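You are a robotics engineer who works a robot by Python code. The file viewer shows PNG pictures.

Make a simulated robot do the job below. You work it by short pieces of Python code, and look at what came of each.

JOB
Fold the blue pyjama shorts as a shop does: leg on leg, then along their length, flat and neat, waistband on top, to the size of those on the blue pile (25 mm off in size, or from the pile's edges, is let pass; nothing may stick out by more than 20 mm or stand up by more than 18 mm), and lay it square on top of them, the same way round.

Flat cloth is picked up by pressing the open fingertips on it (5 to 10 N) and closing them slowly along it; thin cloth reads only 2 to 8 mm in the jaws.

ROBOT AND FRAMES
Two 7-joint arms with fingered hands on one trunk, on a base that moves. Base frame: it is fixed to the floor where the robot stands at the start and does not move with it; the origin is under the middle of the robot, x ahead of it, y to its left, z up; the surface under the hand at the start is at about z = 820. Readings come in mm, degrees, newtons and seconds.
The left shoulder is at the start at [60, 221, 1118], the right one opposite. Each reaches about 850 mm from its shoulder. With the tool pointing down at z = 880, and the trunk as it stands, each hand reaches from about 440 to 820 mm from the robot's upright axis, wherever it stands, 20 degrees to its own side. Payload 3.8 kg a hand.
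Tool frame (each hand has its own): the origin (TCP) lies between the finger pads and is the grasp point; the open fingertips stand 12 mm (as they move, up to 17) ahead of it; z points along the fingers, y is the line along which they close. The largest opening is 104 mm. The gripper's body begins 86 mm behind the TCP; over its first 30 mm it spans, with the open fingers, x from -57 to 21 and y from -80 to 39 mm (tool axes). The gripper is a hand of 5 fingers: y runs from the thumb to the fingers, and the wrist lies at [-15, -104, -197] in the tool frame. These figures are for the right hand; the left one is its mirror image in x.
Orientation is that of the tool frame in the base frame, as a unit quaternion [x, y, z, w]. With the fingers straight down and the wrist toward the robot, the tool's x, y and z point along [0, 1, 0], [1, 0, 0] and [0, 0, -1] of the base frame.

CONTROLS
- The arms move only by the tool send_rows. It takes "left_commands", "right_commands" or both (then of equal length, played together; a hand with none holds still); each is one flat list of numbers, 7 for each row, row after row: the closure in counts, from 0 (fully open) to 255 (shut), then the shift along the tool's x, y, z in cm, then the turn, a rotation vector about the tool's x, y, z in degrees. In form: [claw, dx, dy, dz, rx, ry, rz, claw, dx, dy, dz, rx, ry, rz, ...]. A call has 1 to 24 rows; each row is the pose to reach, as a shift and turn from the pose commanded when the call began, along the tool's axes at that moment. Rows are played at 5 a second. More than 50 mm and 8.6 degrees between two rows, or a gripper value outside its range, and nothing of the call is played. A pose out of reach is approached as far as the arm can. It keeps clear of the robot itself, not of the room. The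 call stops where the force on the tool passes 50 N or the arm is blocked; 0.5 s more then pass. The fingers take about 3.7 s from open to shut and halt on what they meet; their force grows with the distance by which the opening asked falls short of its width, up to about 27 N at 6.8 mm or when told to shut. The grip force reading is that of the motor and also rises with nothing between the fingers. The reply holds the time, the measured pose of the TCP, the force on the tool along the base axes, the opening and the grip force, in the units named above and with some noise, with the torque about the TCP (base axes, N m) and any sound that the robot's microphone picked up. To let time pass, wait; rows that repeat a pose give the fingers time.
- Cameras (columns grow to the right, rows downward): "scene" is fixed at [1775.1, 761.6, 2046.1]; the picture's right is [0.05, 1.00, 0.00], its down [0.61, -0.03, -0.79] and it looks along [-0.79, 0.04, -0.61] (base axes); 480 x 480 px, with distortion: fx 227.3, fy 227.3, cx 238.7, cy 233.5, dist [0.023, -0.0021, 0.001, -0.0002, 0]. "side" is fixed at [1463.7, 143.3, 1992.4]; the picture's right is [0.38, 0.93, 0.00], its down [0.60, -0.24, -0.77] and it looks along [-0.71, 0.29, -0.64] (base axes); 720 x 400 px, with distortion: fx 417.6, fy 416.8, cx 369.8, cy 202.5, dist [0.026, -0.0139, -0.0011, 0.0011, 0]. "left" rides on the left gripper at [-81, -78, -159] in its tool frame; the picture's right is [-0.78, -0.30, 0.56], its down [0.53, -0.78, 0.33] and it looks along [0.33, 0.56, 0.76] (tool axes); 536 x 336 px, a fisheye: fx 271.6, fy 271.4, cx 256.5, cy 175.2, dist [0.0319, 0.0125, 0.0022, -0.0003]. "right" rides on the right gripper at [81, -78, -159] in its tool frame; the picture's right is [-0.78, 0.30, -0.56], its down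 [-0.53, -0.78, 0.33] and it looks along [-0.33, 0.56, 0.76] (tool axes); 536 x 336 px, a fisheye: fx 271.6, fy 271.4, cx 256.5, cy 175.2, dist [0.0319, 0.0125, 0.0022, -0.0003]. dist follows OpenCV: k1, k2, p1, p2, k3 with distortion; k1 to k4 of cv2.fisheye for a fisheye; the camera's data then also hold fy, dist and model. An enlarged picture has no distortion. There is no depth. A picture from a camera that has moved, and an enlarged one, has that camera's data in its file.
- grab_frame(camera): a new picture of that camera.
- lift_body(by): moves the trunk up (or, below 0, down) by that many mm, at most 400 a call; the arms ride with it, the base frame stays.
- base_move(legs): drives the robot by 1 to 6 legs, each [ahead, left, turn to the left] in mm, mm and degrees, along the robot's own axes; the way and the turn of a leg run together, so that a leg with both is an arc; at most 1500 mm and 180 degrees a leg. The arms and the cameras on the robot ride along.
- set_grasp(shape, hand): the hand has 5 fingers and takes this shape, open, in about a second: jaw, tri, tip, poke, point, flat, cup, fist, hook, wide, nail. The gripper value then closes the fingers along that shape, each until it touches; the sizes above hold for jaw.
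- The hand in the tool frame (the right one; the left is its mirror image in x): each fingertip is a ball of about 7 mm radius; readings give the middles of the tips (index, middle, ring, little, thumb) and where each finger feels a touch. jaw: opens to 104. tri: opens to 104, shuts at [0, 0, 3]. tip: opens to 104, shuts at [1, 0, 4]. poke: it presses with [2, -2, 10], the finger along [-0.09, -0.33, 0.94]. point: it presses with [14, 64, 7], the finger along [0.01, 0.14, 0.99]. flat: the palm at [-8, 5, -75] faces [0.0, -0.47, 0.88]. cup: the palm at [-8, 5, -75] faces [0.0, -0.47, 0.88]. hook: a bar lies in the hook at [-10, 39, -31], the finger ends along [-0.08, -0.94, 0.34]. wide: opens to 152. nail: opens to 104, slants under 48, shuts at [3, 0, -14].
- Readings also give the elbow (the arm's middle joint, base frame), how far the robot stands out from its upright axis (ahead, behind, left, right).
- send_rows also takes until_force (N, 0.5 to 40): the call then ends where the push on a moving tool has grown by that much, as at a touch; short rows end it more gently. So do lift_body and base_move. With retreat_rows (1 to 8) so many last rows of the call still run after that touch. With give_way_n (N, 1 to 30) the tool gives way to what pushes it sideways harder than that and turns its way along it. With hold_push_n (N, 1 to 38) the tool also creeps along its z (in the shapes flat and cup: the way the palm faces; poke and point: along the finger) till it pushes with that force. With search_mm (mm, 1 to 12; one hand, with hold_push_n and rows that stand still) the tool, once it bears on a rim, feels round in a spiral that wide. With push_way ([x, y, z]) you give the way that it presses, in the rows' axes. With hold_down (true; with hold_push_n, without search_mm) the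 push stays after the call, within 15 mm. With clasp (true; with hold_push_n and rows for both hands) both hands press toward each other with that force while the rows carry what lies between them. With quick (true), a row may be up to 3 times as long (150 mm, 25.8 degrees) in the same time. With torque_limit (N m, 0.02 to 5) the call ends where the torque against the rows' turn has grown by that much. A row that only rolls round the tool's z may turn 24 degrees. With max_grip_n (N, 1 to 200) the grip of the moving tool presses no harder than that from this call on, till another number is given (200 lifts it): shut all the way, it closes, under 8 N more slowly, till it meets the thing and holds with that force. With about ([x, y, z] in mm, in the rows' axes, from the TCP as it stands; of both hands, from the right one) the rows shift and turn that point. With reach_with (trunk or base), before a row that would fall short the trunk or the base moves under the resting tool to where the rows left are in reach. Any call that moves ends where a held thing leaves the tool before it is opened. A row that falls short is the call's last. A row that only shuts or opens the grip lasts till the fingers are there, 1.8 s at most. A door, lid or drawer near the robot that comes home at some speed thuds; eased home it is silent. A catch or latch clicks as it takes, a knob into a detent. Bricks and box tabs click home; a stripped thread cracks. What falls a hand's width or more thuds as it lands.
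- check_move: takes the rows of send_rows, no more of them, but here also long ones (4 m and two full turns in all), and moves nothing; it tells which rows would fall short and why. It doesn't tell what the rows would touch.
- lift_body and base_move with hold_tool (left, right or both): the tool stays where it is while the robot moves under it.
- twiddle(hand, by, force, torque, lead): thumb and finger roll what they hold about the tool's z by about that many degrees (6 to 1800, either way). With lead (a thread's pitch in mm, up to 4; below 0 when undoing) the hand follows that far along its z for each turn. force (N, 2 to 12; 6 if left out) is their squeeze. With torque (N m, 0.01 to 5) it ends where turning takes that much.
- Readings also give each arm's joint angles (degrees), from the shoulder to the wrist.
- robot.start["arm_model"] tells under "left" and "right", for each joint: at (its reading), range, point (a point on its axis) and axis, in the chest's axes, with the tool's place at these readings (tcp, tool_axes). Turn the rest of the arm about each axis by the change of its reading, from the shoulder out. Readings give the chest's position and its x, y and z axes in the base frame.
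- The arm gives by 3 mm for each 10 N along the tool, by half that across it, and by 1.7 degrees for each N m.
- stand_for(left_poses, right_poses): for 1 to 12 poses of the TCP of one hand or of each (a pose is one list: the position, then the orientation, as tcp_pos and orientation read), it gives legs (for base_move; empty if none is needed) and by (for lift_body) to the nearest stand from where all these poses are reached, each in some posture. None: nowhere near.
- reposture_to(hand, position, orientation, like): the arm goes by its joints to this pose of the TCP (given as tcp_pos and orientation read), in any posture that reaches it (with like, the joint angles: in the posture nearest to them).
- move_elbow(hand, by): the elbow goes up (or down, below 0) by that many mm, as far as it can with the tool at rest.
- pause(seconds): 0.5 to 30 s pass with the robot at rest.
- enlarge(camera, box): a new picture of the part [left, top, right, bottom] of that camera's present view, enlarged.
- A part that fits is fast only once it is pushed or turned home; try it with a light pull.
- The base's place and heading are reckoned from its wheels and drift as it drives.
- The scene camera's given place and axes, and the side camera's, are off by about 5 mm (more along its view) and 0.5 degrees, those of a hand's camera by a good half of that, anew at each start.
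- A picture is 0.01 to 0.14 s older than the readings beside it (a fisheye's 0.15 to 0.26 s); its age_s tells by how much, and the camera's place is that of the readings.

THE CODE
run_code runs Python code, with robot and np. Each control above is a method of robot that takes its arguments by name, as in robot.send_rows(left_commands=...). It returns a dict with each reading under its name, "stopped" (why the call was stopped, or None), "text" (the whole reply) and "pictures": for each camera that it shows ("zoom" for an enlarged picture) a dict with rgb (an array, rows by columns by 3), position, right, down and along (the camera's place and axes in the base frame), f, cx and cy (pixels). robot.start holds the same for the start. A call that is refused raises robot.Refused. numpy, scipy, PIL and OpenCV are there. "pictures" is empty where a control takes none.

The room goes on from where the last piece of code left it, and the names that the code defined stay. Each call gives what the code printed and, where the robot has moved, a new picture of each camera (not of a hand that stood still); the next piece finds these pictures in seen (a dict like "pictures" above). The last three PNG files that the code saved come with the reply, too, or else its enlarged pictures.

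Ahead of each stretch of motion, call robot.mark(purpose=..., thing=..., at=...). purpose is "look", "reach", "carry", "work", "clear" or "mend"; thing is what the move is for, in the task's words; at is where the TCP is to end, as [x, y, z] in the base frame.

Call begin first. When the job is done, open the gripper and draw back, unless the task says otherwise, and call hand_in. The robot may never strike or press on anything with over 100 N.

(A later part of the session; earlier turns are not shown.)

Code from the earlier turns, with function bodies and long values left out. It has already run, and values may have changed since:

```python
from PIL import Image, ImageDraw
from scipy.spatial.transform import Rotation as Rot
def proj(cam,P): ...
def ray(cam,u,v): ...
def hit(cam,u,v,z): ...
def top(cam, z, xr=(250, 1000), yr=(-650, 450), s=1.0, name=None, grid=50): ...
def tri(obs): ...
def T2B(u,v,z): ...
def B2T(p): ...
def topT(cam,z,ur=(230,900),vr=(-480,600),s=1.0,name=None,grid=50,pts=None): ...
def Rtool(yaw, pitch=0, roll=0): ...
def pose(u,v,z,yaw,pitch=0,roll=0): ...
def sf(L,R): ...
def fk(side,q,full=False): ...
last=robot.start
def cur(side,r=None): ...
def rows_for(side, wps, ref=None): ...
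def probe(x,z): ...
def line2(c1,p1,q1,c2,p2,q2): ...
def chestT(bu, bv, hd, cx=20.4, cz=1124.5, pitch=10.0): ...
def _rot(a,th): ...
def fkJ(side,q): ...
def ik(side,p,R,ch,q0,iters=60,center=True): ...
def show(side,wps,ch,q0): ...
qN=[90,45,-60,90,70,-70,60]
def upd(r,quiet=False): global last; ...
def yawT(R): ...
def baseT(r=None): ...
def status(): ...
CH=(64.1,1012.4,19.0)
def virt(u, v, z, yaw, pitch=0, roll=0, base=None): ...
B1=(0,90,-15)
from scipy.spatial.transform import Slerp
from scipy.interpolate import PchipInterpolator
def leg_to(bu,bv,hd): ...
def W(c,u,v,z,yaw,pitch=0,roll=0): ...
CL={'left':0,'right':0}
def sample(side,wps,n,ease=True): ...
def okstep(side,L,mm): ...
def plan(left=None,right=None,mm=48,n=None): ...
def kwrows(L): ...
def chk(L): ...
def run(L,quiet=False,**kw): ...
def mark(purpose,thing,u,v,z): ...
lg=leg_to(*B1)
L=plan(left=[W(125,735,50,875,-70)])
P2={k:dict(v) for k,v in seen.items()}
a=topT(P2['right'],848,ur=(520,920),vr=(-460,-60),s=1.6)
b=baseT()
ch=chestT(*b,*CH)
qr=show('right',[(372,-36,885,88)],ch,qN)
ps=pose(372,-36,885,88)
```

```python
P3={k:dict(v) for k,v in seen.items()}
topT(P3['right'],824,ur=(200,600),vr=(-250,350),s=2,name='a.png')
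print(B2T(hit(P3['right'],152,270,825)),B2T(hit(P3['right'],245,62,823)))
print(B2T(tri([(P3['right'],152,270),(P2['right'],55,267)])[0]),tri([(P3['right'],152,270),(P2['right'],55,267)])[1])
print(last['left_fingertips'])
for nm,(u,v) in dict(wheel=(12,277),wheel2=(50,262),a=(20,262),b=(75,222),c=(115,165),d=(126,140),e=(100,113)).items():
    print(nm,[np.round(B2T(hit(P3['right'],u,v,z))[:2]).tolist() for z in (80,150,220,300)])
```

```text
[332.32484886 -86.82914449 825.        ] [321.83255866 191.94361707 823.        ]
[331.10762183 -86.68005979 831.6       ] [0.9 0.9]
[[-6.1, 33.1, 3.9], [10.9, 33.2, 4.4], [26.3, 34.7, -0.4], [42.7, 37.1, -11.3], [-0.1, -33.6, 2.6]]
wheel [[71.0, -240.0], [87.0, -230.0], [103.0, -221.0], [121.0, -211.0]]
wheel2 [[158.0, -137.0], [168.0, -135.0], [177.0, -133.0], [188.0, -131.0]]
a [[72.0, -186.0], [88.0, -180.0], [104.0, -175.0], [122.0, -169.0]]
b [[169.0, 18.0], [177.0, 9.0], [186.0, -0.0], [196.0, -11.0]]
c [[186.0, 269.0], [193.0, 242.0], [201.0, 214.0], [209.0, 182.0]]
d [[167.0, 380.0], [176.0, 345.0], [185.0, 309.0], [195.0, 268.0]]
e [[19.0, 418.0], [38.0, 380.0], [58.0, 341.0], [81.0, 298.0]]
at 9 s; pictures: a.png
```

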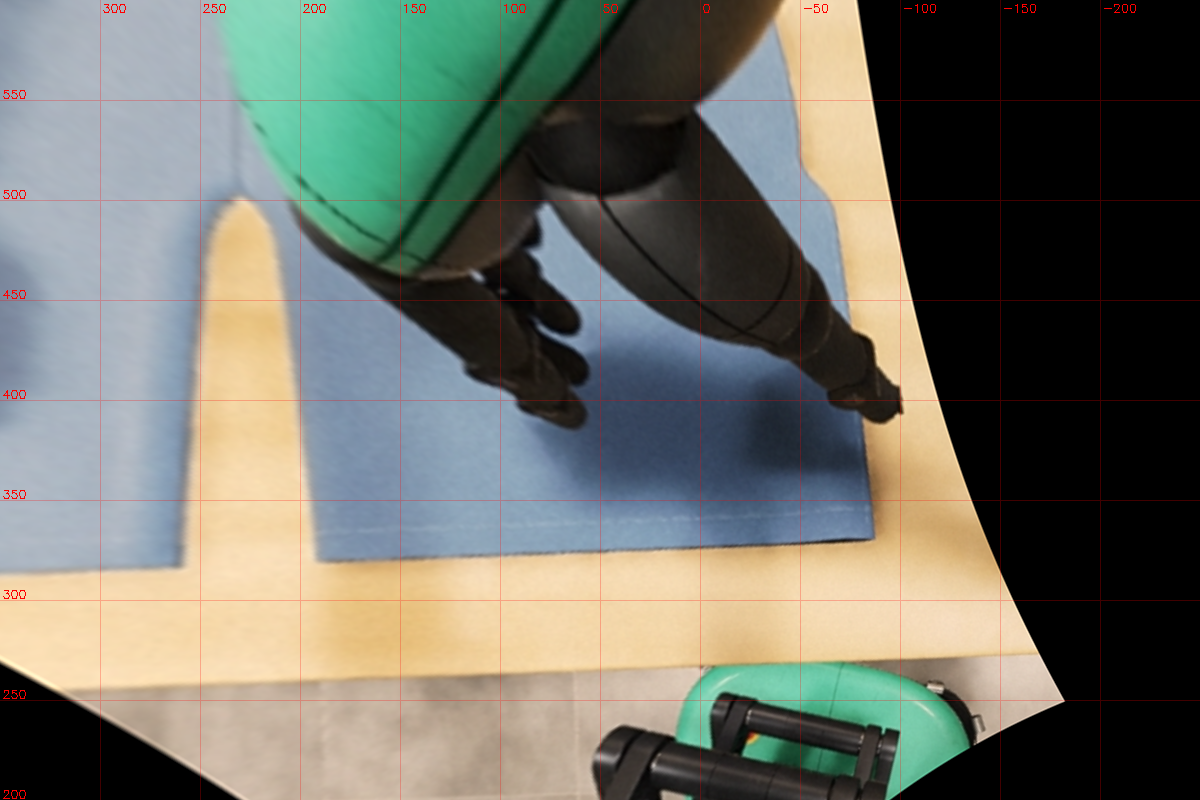

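```python
mark('reach','blue pyjama shorts, right side edge',368,-42,834)
L=plan(left=[W(136,730,66,858,-70),W(136,730,66,843,-70)],right=[W(136,368,-42,856,90),W(136,368,-42,843,90)],n=10)
if chk(L):
    run(L)
    L={s:[(136,*cur(s))]*4 for s in ('left','right')}
    r=run(L,hold_push_n=6); print(r['text'])
```

```text
10 rows: every row is in reach
t 11.8 stopped None base [  1.1  87.6 -13.2] chest [85.0, 46.7, 1012.1] pitch 19.1
  left [730.4  66.6 843.4] yaw -69.6 zT [ 0.  0. -1.] w 48.9 g 0.0 F [0.2, 0.2, 0.0] q [95, 27, -51, 58, 81, -78, -34] elb [435.0, 328.0, 949.0]
  right [368.8 -41.8 843. ] yaw 89.8 zT [-0.  0. -1.] w 48.0 g 0.1 F [-0.1, -0.1, -0.2] q [87, 50, -59, 126, 105, -77, -30] elb [194.0, -395.0, 935.0]
t 13.1 stopped None base [  1.1  87.6 -13.2] chest [84.9, 46.9, 1012.1] pitch 19.1
  left [729.6  65.9 832.9] yaw -69.6 zT [ 0.  0. -1.] w 48.9 g 0.0 F [0.2, -0.3, 0.0] q [93, 27, -51, 58, 81, -77, -34] elb [433.0, 330.0, 944.0]
  right [368.2 -41.9 835.2] yaw 89.7 zT [-0.  0. -1.] w 48.3 g 0.0 F [0.8, 0.2, 2.4] q [86, 50, -60, 126, 104, -76, -31] elb [192.0, -396.0, 932.0]
clock: 13.1
left_tcp_pos: [703.0, -206.1, 832.9]
left_orientation: [1.0, -0.01, 0.001, -0.001]
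left_ft_force: [0.2, -0.3, 0.0]
left_mean force: [0.38, -0.09, -0.19]
left_moment: [0.04, 0.03, -0.02]
left_width: 48.9
left_grasp_force: 0.0
left_shape: jaw
left_fingertips: [[-6.3, 32.5, 3.2], [11.3, 32.2, 4.3], [27.1, 31.8, 0.2], [42.3, 34.1, -11.5], [-0.2, -32.0, 2.6]]
left_joint angles: [93.4, 27.0, -51.0, 58.5, 80.6, -77.1, -33.8]
left_elbow: [524.1, 147.9, 944.0]
right_tcp_pos: [327.2, -173.9, 835.2]
right_orientation: [0.189, 0.982, 0.002, -0.001]
right_ft_force: [0.8, 0.2, 2.4]
right_mean force: [0.17, -0.02, 0.67]
right_moment: [0.08, -0.03, 0.01]
right_width: 48.3
right_grasp_force: 0.0
right_shape: jaw
right_fingertips: [[5.6, 30.6, 3.5], [-10.7, 31.1, 3.8], [-27.1, 32.2, 0.5], [-43.0, 34.0, -11.6], [-0.7, -32.7, 3.1]]
right_joint angles: [86.0, 50.0, -59.6, 125.8, 104.2, -76.3, -31.0]
right_elbow: [33.1, -439.1, 932.0]
left joints allow a turn about the tool's z of: [20.0, -140.0]
right joints allow a turn about the tool's z of: [50.0, -160.0]
trunk travel left (down, up): [-98.0, 358.0]
robot x, y, heading: [33.1, 81.1, -34.7]
stands out: [790.0, 380.0, 410.0, 500.0]
chest position: [84.9, 46.9, 1012.1]
chest axes: [[0.7767, -0.5381, -0.3273], [0.5695, 0.822, -0.0001], [0.2691, -0.1863, 0.9449]]
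at 13 s; pictures: scene, right, left, side
```

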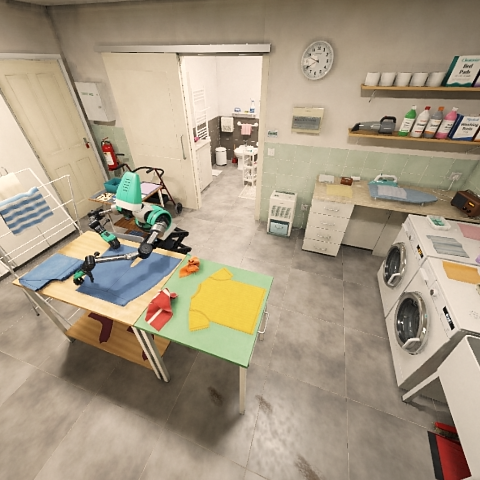

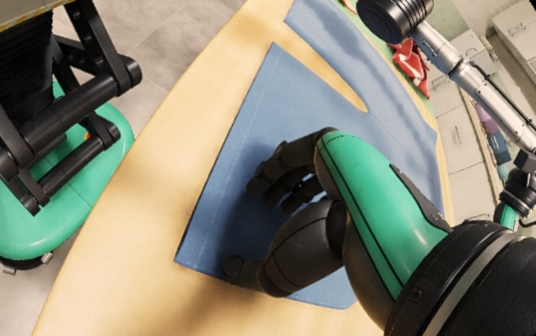

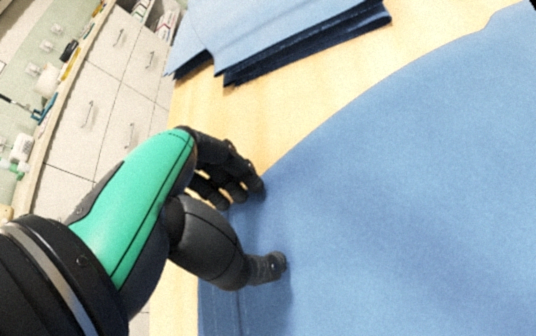

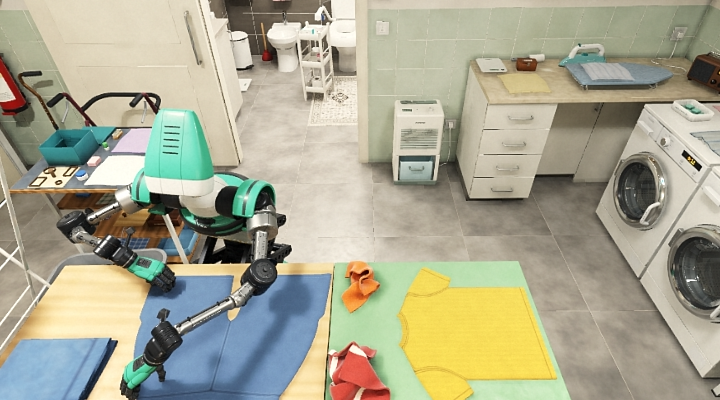

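```python
L={s:[(136,*cur(s))]*6 for s in ('left','right')}
r=run(L,hold_push_n=7); print([l for l in r['text'].split('\n') if 'touch' in l or 'moment' in l or 'fingertips' in l])
zz=robot.enlarge(camera='left',box=[170,130,340,310]); zz=robot.enlarge(camera='right',box=[160,130,340,310])
```

```text
t 14.8 stopped None base [  1.1  87.6 -13.2] chest [83.6, 47.4, 1012.1] pitch 19.0
  left [729.5  65.6 827.7] yaw -69.8 zT [ 0.   -0.01 -1.  ] w 48.2 g 0.0 F [-0.5, 0.2, 6.8] q [93, 27, -51, 58, 81, -76, -34] elb [432.0, 329.0, 940.0]
  right [367.6 -41.2 835. ] yaw 89.7 zT [-0.  0. -1.] w 47.3 g 0.1 F [0.6, -0.1, 8.5] q [86, 50, -60, 126, 104, -76, -31] elb [192.0, -395.0, 931.0]
['left_moment: [-0.04, 0.02, -0.03]', 'left_fingertips: [[-6.2, 31.2, 4.5], [10.9, 30.9, 4.9], [27.1, 31.8, 0.2], [42.3, 34.1, -11.5], [-0.2, -32.0, 2.6]]', 'right_moment: [-0.04, 0.02, 0.01]', 'right_fingertips: [[5.6, 30.6, 3.5], [-12.0, 31.5, 3.8], [-27.1, 32.2, 0.5], [-43.0, 34.0, -11.6], [-1.8, -32.5, 3.5]]']
at 15 s; pictures: scene, left, side, 061_zoom.png, 062_zoom.png
```

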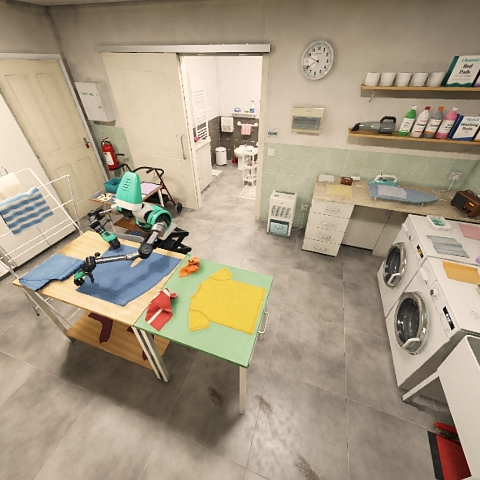

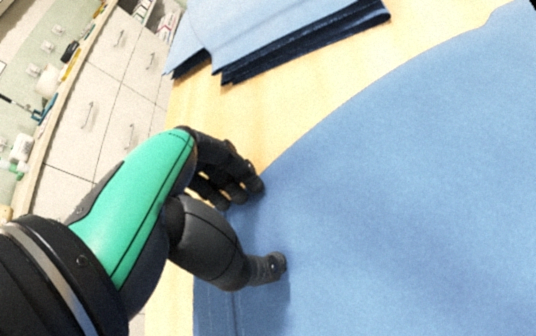

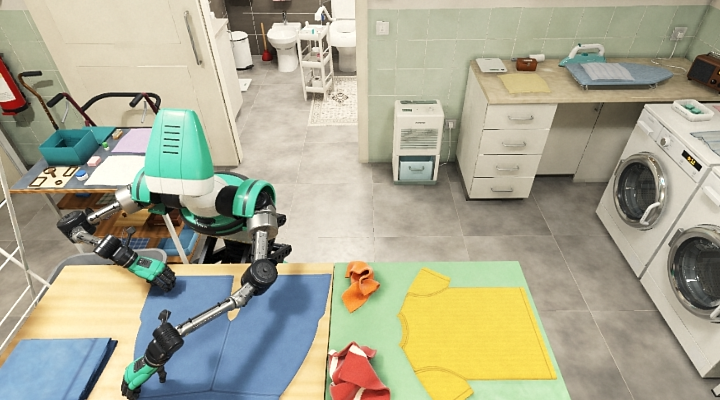

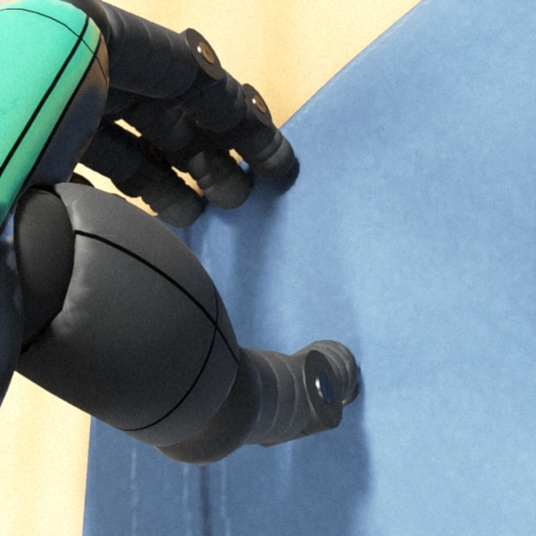

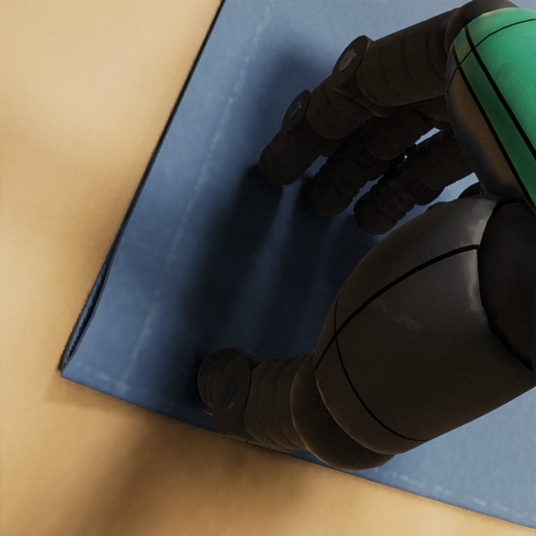

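```python
mark('work','blue pyjama shorts, pinch the side edge',368,-21,835)
def pinch_rows(c0,shift,n=12,extra=2):
    out=[]
    for i in range(1,n+1+extra):
        f=min(1,i/n); out+=[round(c0+(255-c0)*f),0,shift/10*f,0,0,0,0]
    return [float(x) for x in out]
r=upd(robot.send_rows(left_commands=pinch_rows(136,-20),right_commands=pinch_rows(136,20),hold_push_n=7)); CL.update(left=255,right=255)
print([l for l in r['text'].split('\n') if 'touch' in l or 'moment' in l or 'fingertips' in l])
zz=robot.enlarge(camera='left',box=[170,130,340,310]); zz=robot.enlarge(camera='right',box=[160,130,340,310])
```

```text
t 18.1 stopped None base [  1.2  87.6 -13.2] chest [84.0, 47.0, 1012.1] pitch 19.0
  left [723.2  83.8 827.3] yaw -69.8 zT [ 0.   -0.01 -1.  ] w 8.4 g 26.7 F [0.2, -2.0, 8.4] q [90, 31, -50, 63, 82, -77, -34] elb [427.0, 349.0, 934.0]
  right [368.9 -21.9 834.1] yaw 89.6 zT [ 0.    0.01 -1.  ] w 7.4 g 27.3 F [1.8, -1.7, 7.9] q [86, 46, -61, 126, 102, -76, -28] elb [207.0, -386.0, 928.0]
['left_moment: [-0.13, 0.09, -0.01]', 'left_fingertips: [[-6.1, 12.8, 2.6], [11.0, 10.7, 3.4], [27.0, 7.8, 0.0], [43.0, 10.1, -11.5], [-0.5, -0.7, -1.4]]', 'right_moment: [0.1, -0.01, -0.03]', 'right_fingertips: [[6.6, 11.1, 2.9], [-10.6, 11.6, 2.8], [-27.4, 7.4, 1.3], [-43.6, 9.0, -12.3], [1.2, -2.4, -0.2]]']
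at 18 s; pictures: scene, right, left, side, 065_zoom.png, 066_zoom.png
```

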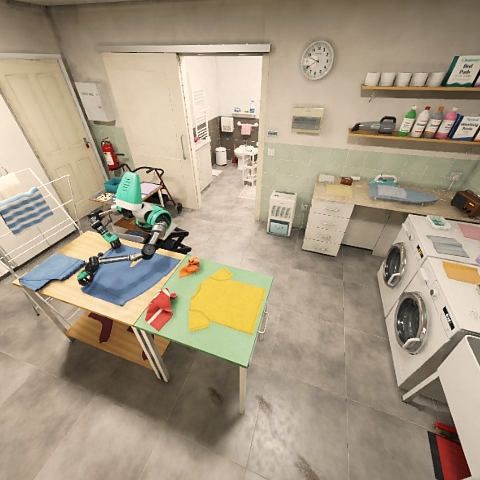

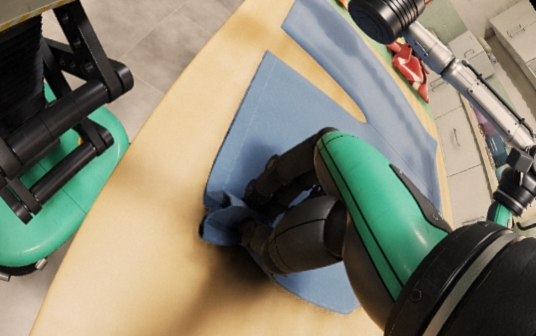

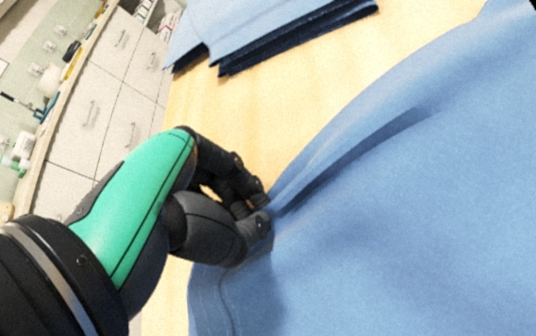

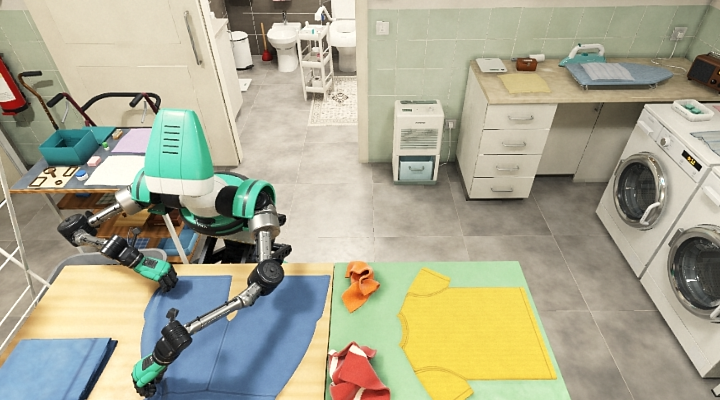

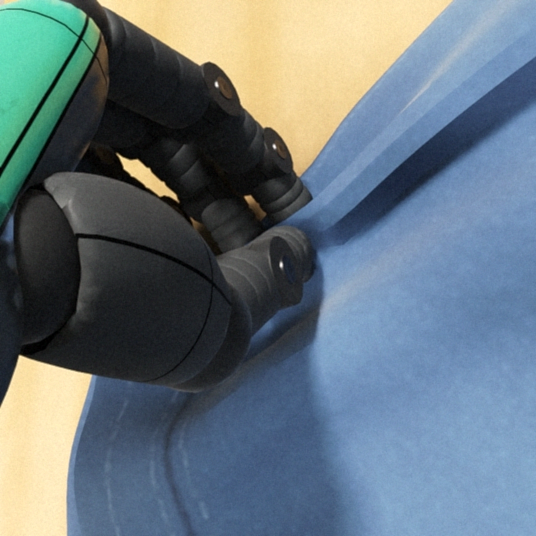

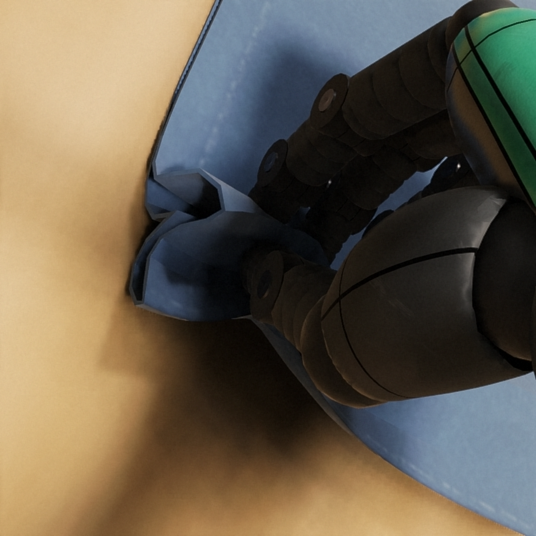

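```python
ql=last['left_joint angles']; qr=last['right_joint angles']
ch=chestT(*baseT(),*CH)
show('left',[(723,125,920,-78,5)],ch,ql); show('right',[(369,80,990,90,0)],ch,qr)
for B in [(0,305,-13),(0,345,-17),(0,390,-21)]:
    print(B); ch=chestT(*B,*CH)
    show('left',[(723,345,920,-85,10),(720,389,838,-100,30),(720,389,838,-100,15)],ch,ql); show('right',[(365,467,842,88,-25),(365,467,842,88,-10),(365,467,842,88,0)],ch,qr)
    print(robot.check_move(left_commands=rows_for('left',[(255,*virt(723,345,920,-85,10,base=B)),(255,*virt(722,375,880,-93,20,base=B)),(255,*virt(720,389,838,-100,30,base=B))]),
      right_commands=rows_for('right',[(255,*virt(367,310,990,90,0,base=B)),(255,*virt(366,420,920,88,-12,base=B)),(255,*virt(365,467,842,88,-25,base=B))]))['text'])
```

```text
l (723, 125, 920, -78, 5) err 0 [103, 36, -56, 57, 99, -83, -45] elb [430, 370, 992] wr [712, 247, 1107]
r (369, 80, 990, 90, 0) err 0 [113, 23, -61, 110, 112, -80, -10] elb [299, -302, 1032] wr [384, -24, 1187]
(0, 305, -13)
l (723, 345, 920, -85, 10) err 0 [102, 34, -53, 51, 103, -86, -55] elb [430, 580, 988] wr [726, 483, 1096]
l (720, 389, 838, -100, 30) err 1 [100, 23, -35, 11, 105, -102, -95] elb [440, 533, 980] wr [766, 573, 957]
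l (720, 389, 838, -100, 15) err 0 [99, 30, -52, 31, 109, -96, -84] elb [434, 560, 971] wr [761, 536, 1001]
r (365, 467, 842, 88, -25) err 0 [121, -19, -88, 80, 102, -78, -2] elb [330, 130, 1057] wr [380, 455, 1065]
r (365, 467, 842, 88, -10) err 0 [114, -8, -85, 93, 95, -67, 1] elb [341, 72, 1027] wr [378, 398, 1054]
r (365, 467, 842, 88, 0) err 0 [108, -2, -83, 101, 89, -60, 1] elb [341, 37, 997] wr [376, 362, 1039]
left hand would fall short: row 3 (row 3: the arm is stretched; short by 11.0 mm and 3.0 degrees; the last pose is in reach with the trunk moved by -50.0 mm; with reach_with the robot looks for a place from which the rows are in reach)
left fingertips at the last pose, as now bent (base frame): [[721.0, -113.0, 837.0], [737.0, -121.0, 836.0], [753.0, -126.0, 837.0], [769.0, -131.0, 848.0], [732.0, -104.0, 833.0]]
right fingertips at the last pose, as now bent (base frame): [[427.0, 108.0, 831.0], [444.0, 101.0, 830.0], [457.0, 92.0, 834.0], [475.0, 93.0, 845.0], [428.0, 96.0, 839.0]]
(0, 345, -17)
l (723, 345, 920, -85, 10) err 0 [100, 37, -51, 57, 102, -84, -50] elb [444, 607, 980] wr [726, 483, 1096]
l (720, 389, 838, -100, 30) err 0 [89, 33, -37, 35, 114, -95, -84] elb [440, 595, 934] wr [767, 573, 957]
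l (720, 389, 838, -100, 15) err 0 [94, 36, -50, 43, 111, -92, -78] elb [442, 602, 955] wr [761, 536, 1001]
r (365, 467, 842, 88, -25) err 0 [121, -16, -87, 85, 102, -78, -4] elb [319, 132, 1057] wr [380, 455, 1065]
r (365, 467, 842, 88, -10) err 0 [113, -5, -84, 97, 96, -68, -2] elb [324, 75, 1023] wr [378, 398, 1054]
r (365, 467, 842, 88, 0) err 0 [106, 1, -82, 103, 91, -62, -3] elb [319, 42, 990] wr [376, 362, 1039]
every row is in reach
left fingertips at the last pose, as now bent (base frame): [[721.0, -103.0, 837.0], [737.0, -110.0, 836.0], [753.0, -114.0, 837.0], [770.0, -117.0, 849.0], [731.0, -93.0, 833.0]]
right fingertips at the last pose, as now bent (base frame): [[412.0, 98.0, 831.0], [429.0, 92.0, 831.0], [443.0, 84.0, 834.0], [461.0, 86.0, 845.0], [414.0, 85.0, 839.0]]
(0, 390, -21)
l (723, 345, 920, -85, 10) err 0 [99, 39, -50, 61, 100, -82, -46] elb [458, 631, 975] wr [726, 483, 1096]
l (720, 389, 838, -100, 30) err 0 [83, 37, -33, 45, 113, -91, -78] elb [446, 631, 915] wr [767, 573, 957]
l (720, 389, 838, -100, 15) err 0 [91, 40, -47, 50, 109, -89, -72] elb [452, 635, 943] wr [761, 536, 1001]
r (365, 467, 842, 88, -25) err 0 [120, -12, -87, 90, 102, -79, -6] elb [303, 135, 1056] wr [380, 455, 1065]
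r (365, 467, 842, 88, -10) err 0 [112, -2, -83, 100, 97, -69, -7] elb [301, 80, 1018] wr [378, 398, 1054]
r (365, 467, 842, 88, 0) err 0 [104, 4, -80, 106, 94, -64, -9] elb [292, 49, 981] wr [376, 362, 1039]
every row is in reach
left fingertips at the last pose, as now bent (base frame): [[721.0, -98.0, 837.0], [738.0, -104.0, 836.0], [755.0, -107.0, 837.0], [771.0, -109.0, 849.0], [731.0, -88.0, 833.0]]
right fingertips at the last pose, as now bent (base frame): [[400.0, 81.0, 831.0], [417.0, 76.0, 831.0], [432.0, 69.0, 834.0], [449.0, 72.0, 845.0], [402.0, 68.0, 839.0]]
at 18 s; pictures: scene, side
```

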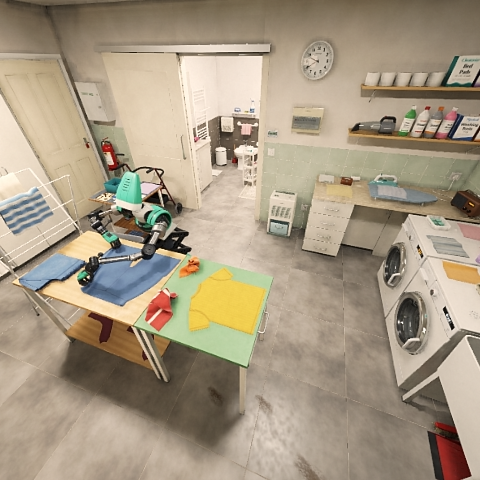

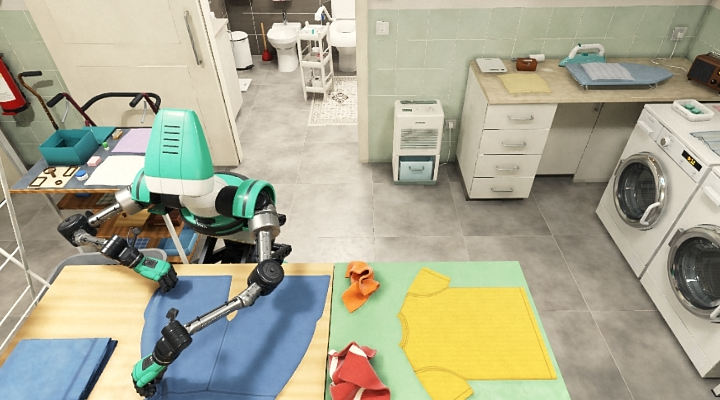

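```python
mark('work','blue pyjama shorts, fold leg on leg',369,105,990)
L=plan(left=[W(255,723,92,852,-71),W(255,723,130,917,-80,5)],right=[W(255,369,-5,880,90),W(255,369,105,990,90,0)],mm=25)
if chk(L): run(L)
zz=robot.enlarge(camera='side',box=[100,230,380,400]); zz=robot.enlarge(camera='scene',box=[60,220,200,320])
```

```text
10 rows: every row is in reach
t 20.7 stopped None base [  1.1  87.6 -13.2] chest [85.0, 46.9, 1011.9] pitch 19.1
  left [723.1 131.1 912. ] yaw -80.2 zT [ 0.01 -0.07 -1.  ] w 1.9 g 26.5 F [-0.5, 0.0, -0.3] q [99, 32, -44, 55, 89, -90, -48] elb [432.0, 354.0, 973.0]
  right [367.5 106.5 985.9] yaw 90.5 zT [-0.01 -0.01 -1.  ] w 1.3 g 26.7 F [0.6, -0.2, -0.6] q [110, 16, -59, 108, 107, -83, -8] elb [313.0, -272.0, 1017.0]
at 21 s; pictures: scene, right, left, side, 074_zoom.png, 075_zoom.png
```

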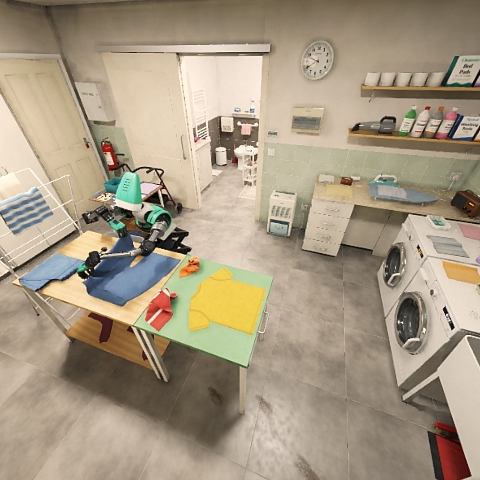

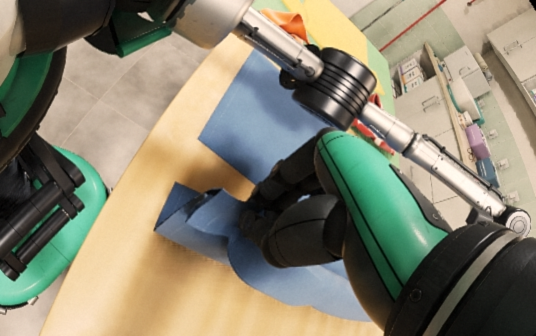

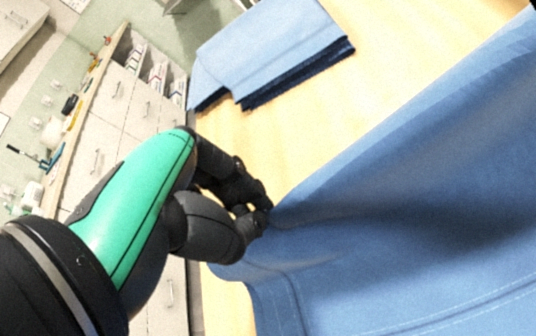

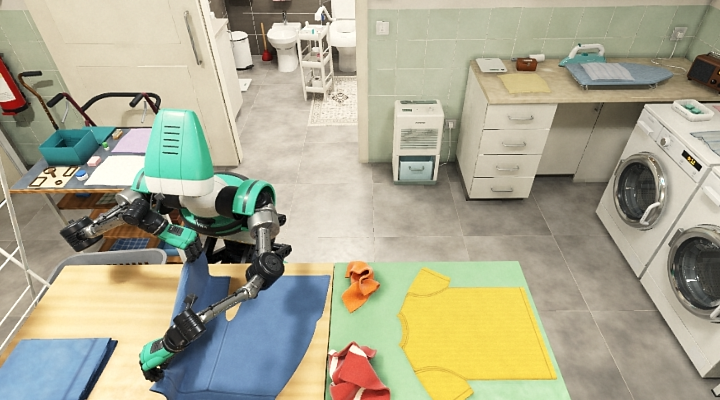

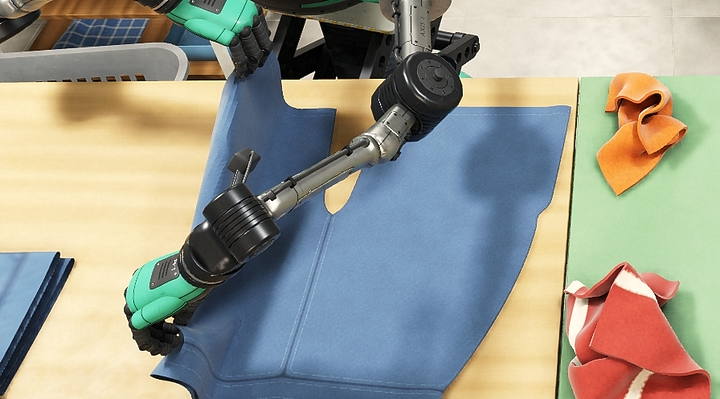

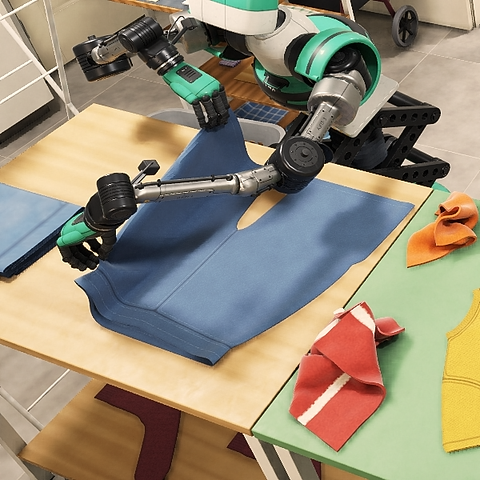

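```python
print(last['left_fingertips'],last['right_fingertips'])
zz=robot.enlarge(camera='left',box=[170,130,340,310]); zz=robot.enlarge(camera='right',box=[150,130,340,310]); zz=robot.enlarge(camera='scene',box=[70,220,150,305])
```

```text
[[-10.3, 8.8, 3.6], [10.9, 8.4, 4.1], [27.5, 4.5, 0.0], [42.7, 5.4, -11.8], [0.5, 0.5, -0.6]] [[3.0, 13.7, 5.0], [-10.4, 7.0, 2.1], [-26.9, 4.4, 0.4], [-42.4, 4.3, -12.4], [1.6, 1.9, -0.1]]
at 22 s; pictures: 077_zoom.png, 078_zoom.png, 079_zoom.png
```

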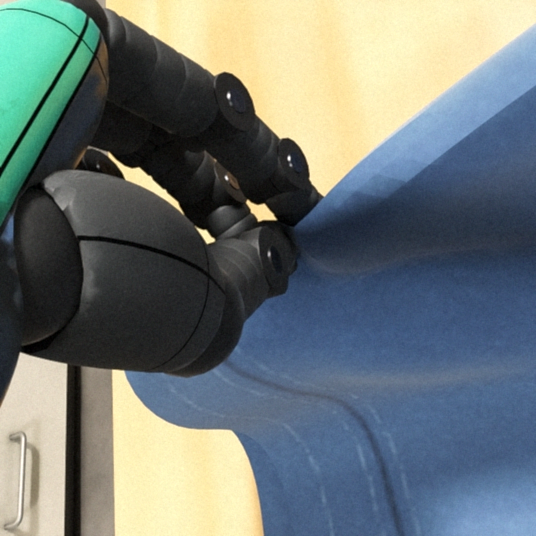

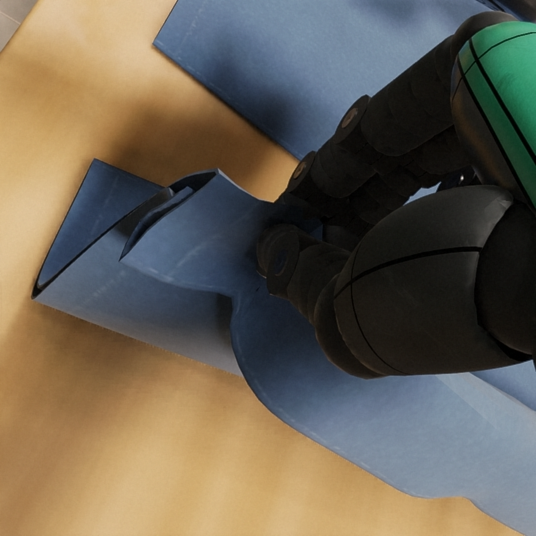

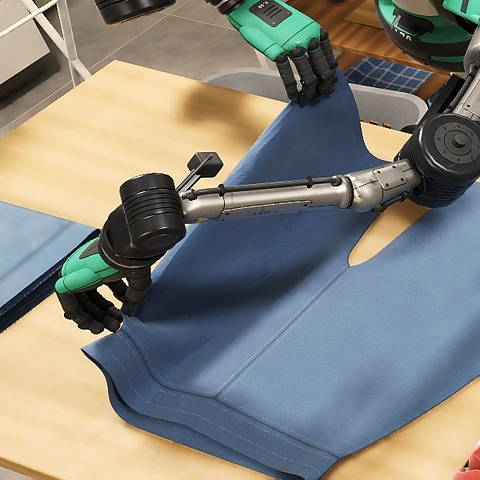

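```python
mark('work','blue pyjama shorts, fold leg on leg',368,337,986)
B2=(0,345,-17)
upd(robot.base_move(legs=[leg_to(*B2)]))
zz=robot.enlarge(camera='side',box=[150,230,400,400]); zz=robot.enlarge(camera='scene',box=[85,220,195,320])
```

```text
t 24.6 stopped None base [ -0.7 342.6 -16.8] chest [177.0, 279.7, 1012.0] pitch 19.1
  left [725.6 340.3 911. ] yaw -83.6 zT [ 0.01 -0.08 -1.  ] w 1.9 g 27.3 F [-0.6, 0.4, -0.3] q [98, 32, -44, 55, 89, -90, -48] elb [448.0, 581.0, 972.0]
  right [369.9 338.2 986.1] yaw 87.0 zT [-0.01 -0.   -1.  ] w 0.9 g 27.1 F [1.1, -0.3, -0.9] q [110, 16, -59, 108, 107, -83, -8] elb [292.0, -36.0, 1017.0]
at 25 s; pictures: scene, right, left, side, 081_zoom.png, 082_zoom.png
```

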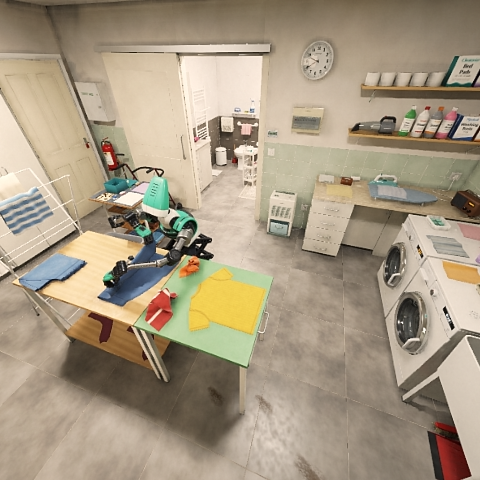

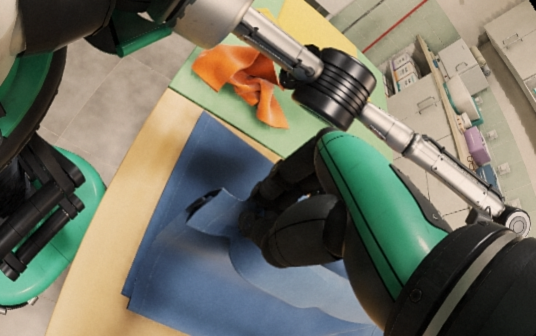

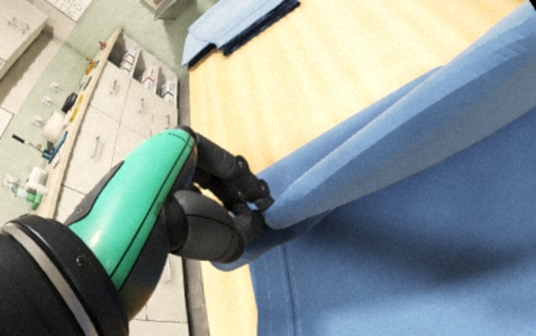

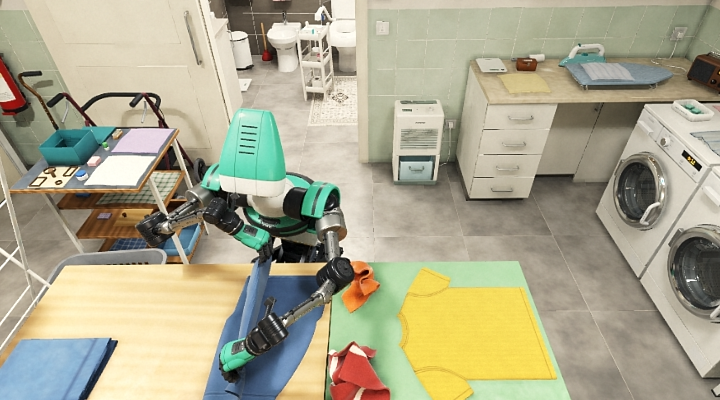

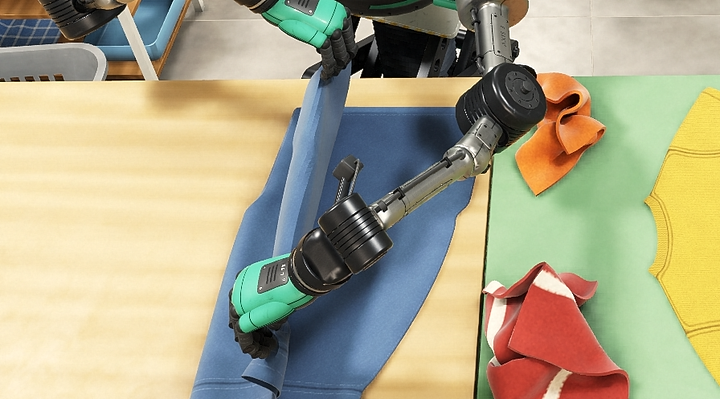

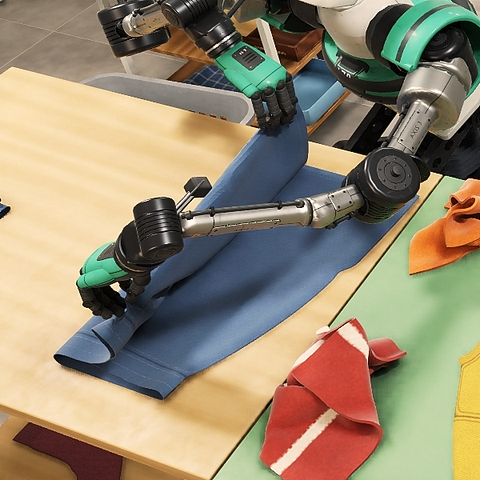

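```python
P4={k:dict(v) for k,v in seen.items()}
topT(P4['right'],824,ur=(220,700),vr=(150,750),s=1.8,name='a.png')
topT(P4['left'],824,ur=(450,920),vr=(-200,550),s=1.5,name='b.png')
topT(P4['side'],824,ur=(220,780),vr=(100,750),s=1.6,name='c.png')
print('orange top',B2T(tri([(P4['right'],240,62),(P4['side'],357,272)])[0]))
```

```text
orange top [332.13511864 638.13060808 858.1       ]
at 25 s; pictures: a.png, b.png, c.png
```

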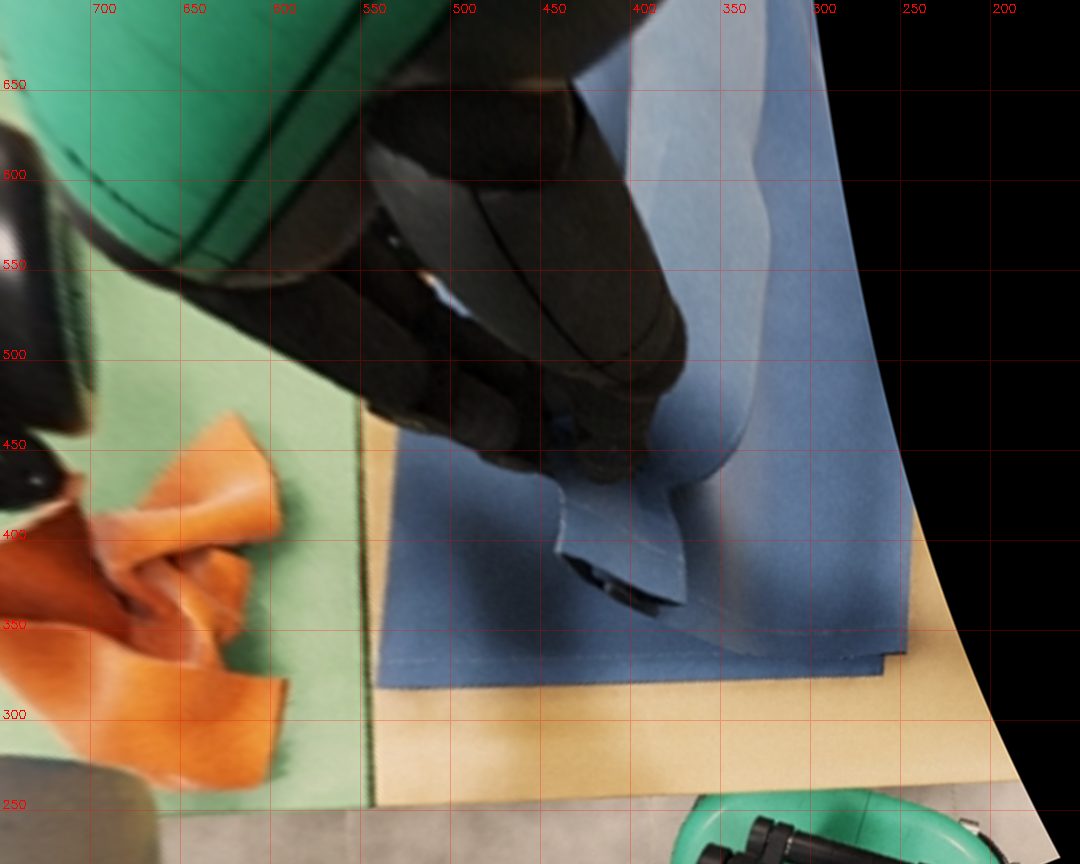

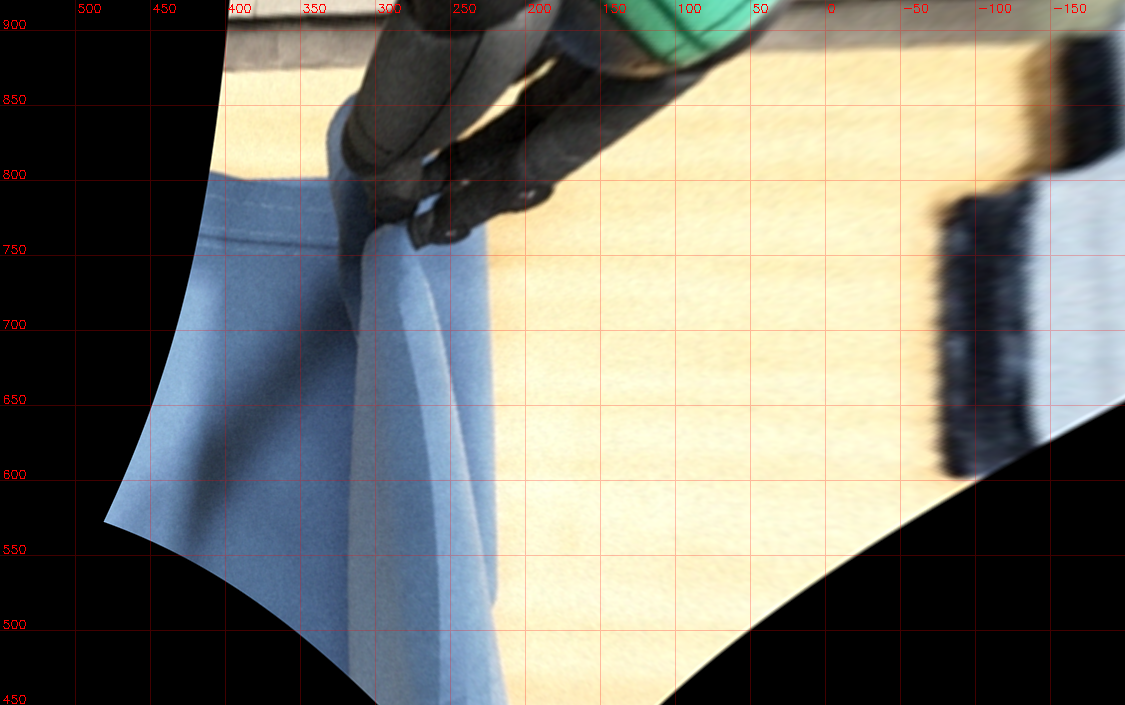

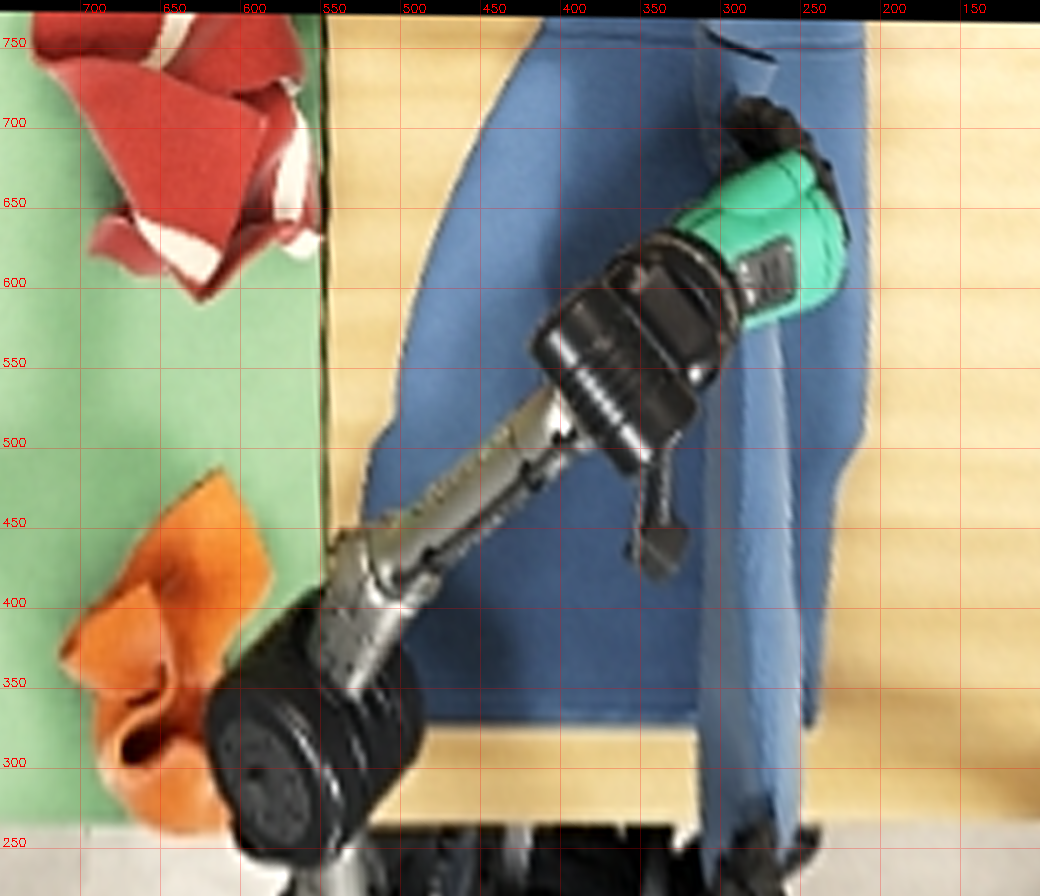

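```python
mark('work','blue pyjama shorts, fold leg on leg',358,478,858)
L=plan(left=[W(255,725,372,885,-91,15),W(255,724,395,850,-98,25)],right=[W(255,362,420,930,88,-12),W(255,357,478,858,88,-25)],mm=22)
if chk(L): run(L)
P5={k:dict(v) for k,v in seen.items()}
zz=robot.enlarge(camera='side',box=[150,230,400,400]); zz=robot.enlarge(camera='scene',box=[95,230,195,320])
```

```text
10 rows: every row is in reach
t 27.6 stopped None base [ -0.7 342.6 -16.9] chest [177.0, 279.6, 1011.4] pitch 19.2
  left [722.8 394.7 849.9] yaw -98.2 zT [-0.06 -0.42 -0.9 ] w 1.9 g 26.8 F [-2.3, 1.6, 0.0] q [88, 34, -32, 40, 106, -96, -78] elb [438.0, 598.0, 933.0]
  right [358.7 477.3 857.3] yaw 87.5 zT [-0.01 -0.42 -0.91] w 0.8 g 26.6 F [2.6, -2.0, -0.5] q [129, -18, -89, 84, 110, -75, -4] elb [311.0, 142.0, 1089.0]
at 28 s; pictures: scene, right, left, side, 086_zoom.png, 087_zoom.png
```

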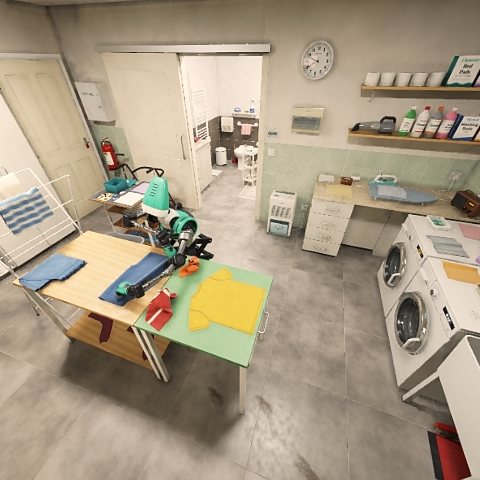

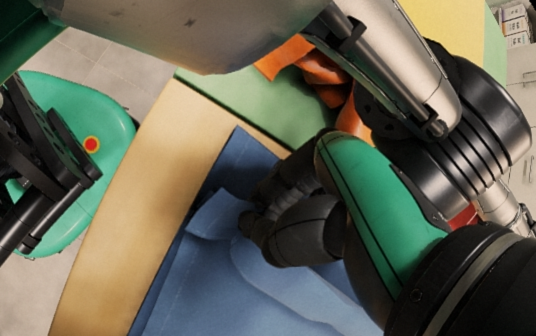

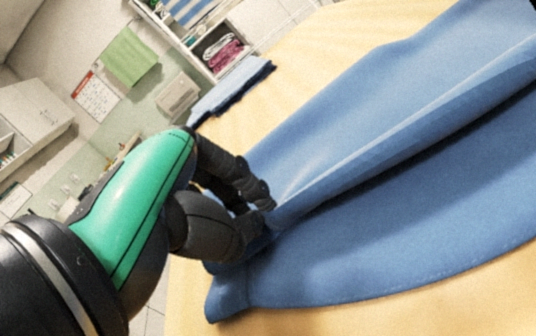

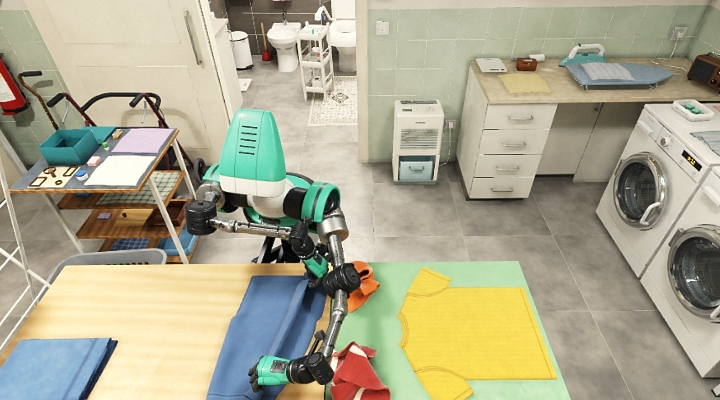

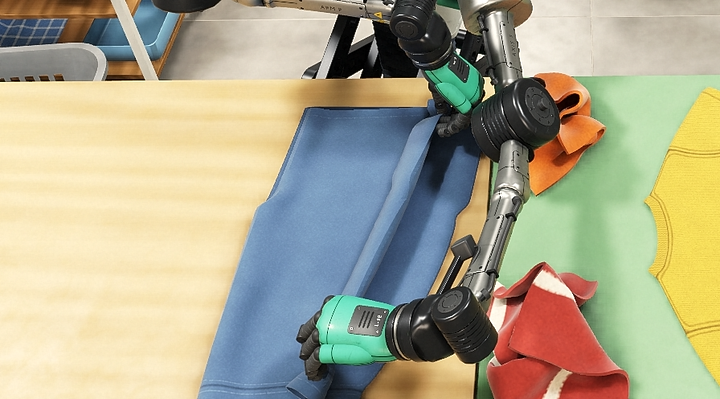

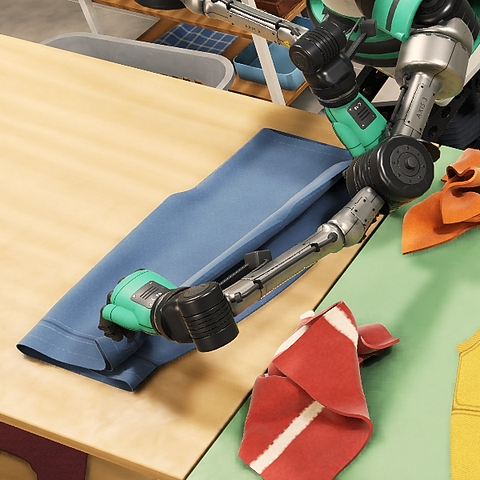

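```python
zs=robot.enlarge(camera='side',box=[195,265,345,400])['pictures']['zoom']; zc2=robot.enlarge(camera='scene',box=[95,240,180,312])['pictures']['zoom']
a=topT(zs,826,ur=(270,830),vr=(170,570),s=1.6); b=topT(zc2,826,ur=(270,830),vr=(170,570),s=1.6)
Image.fromarray(np.hstack([a,b])).save('a.png')
topT(P5['right'],826,ur=(250,560),vr=(200,600),s=2.4,name='b.png')
Image.fromarray(robot.enlarge(camera='left',box=[170,130,350,330])['pictures']['zoom']['rgb']).save('c.png')
```

```text
at 28 s; pictures: a.png, b.png, c.png
```

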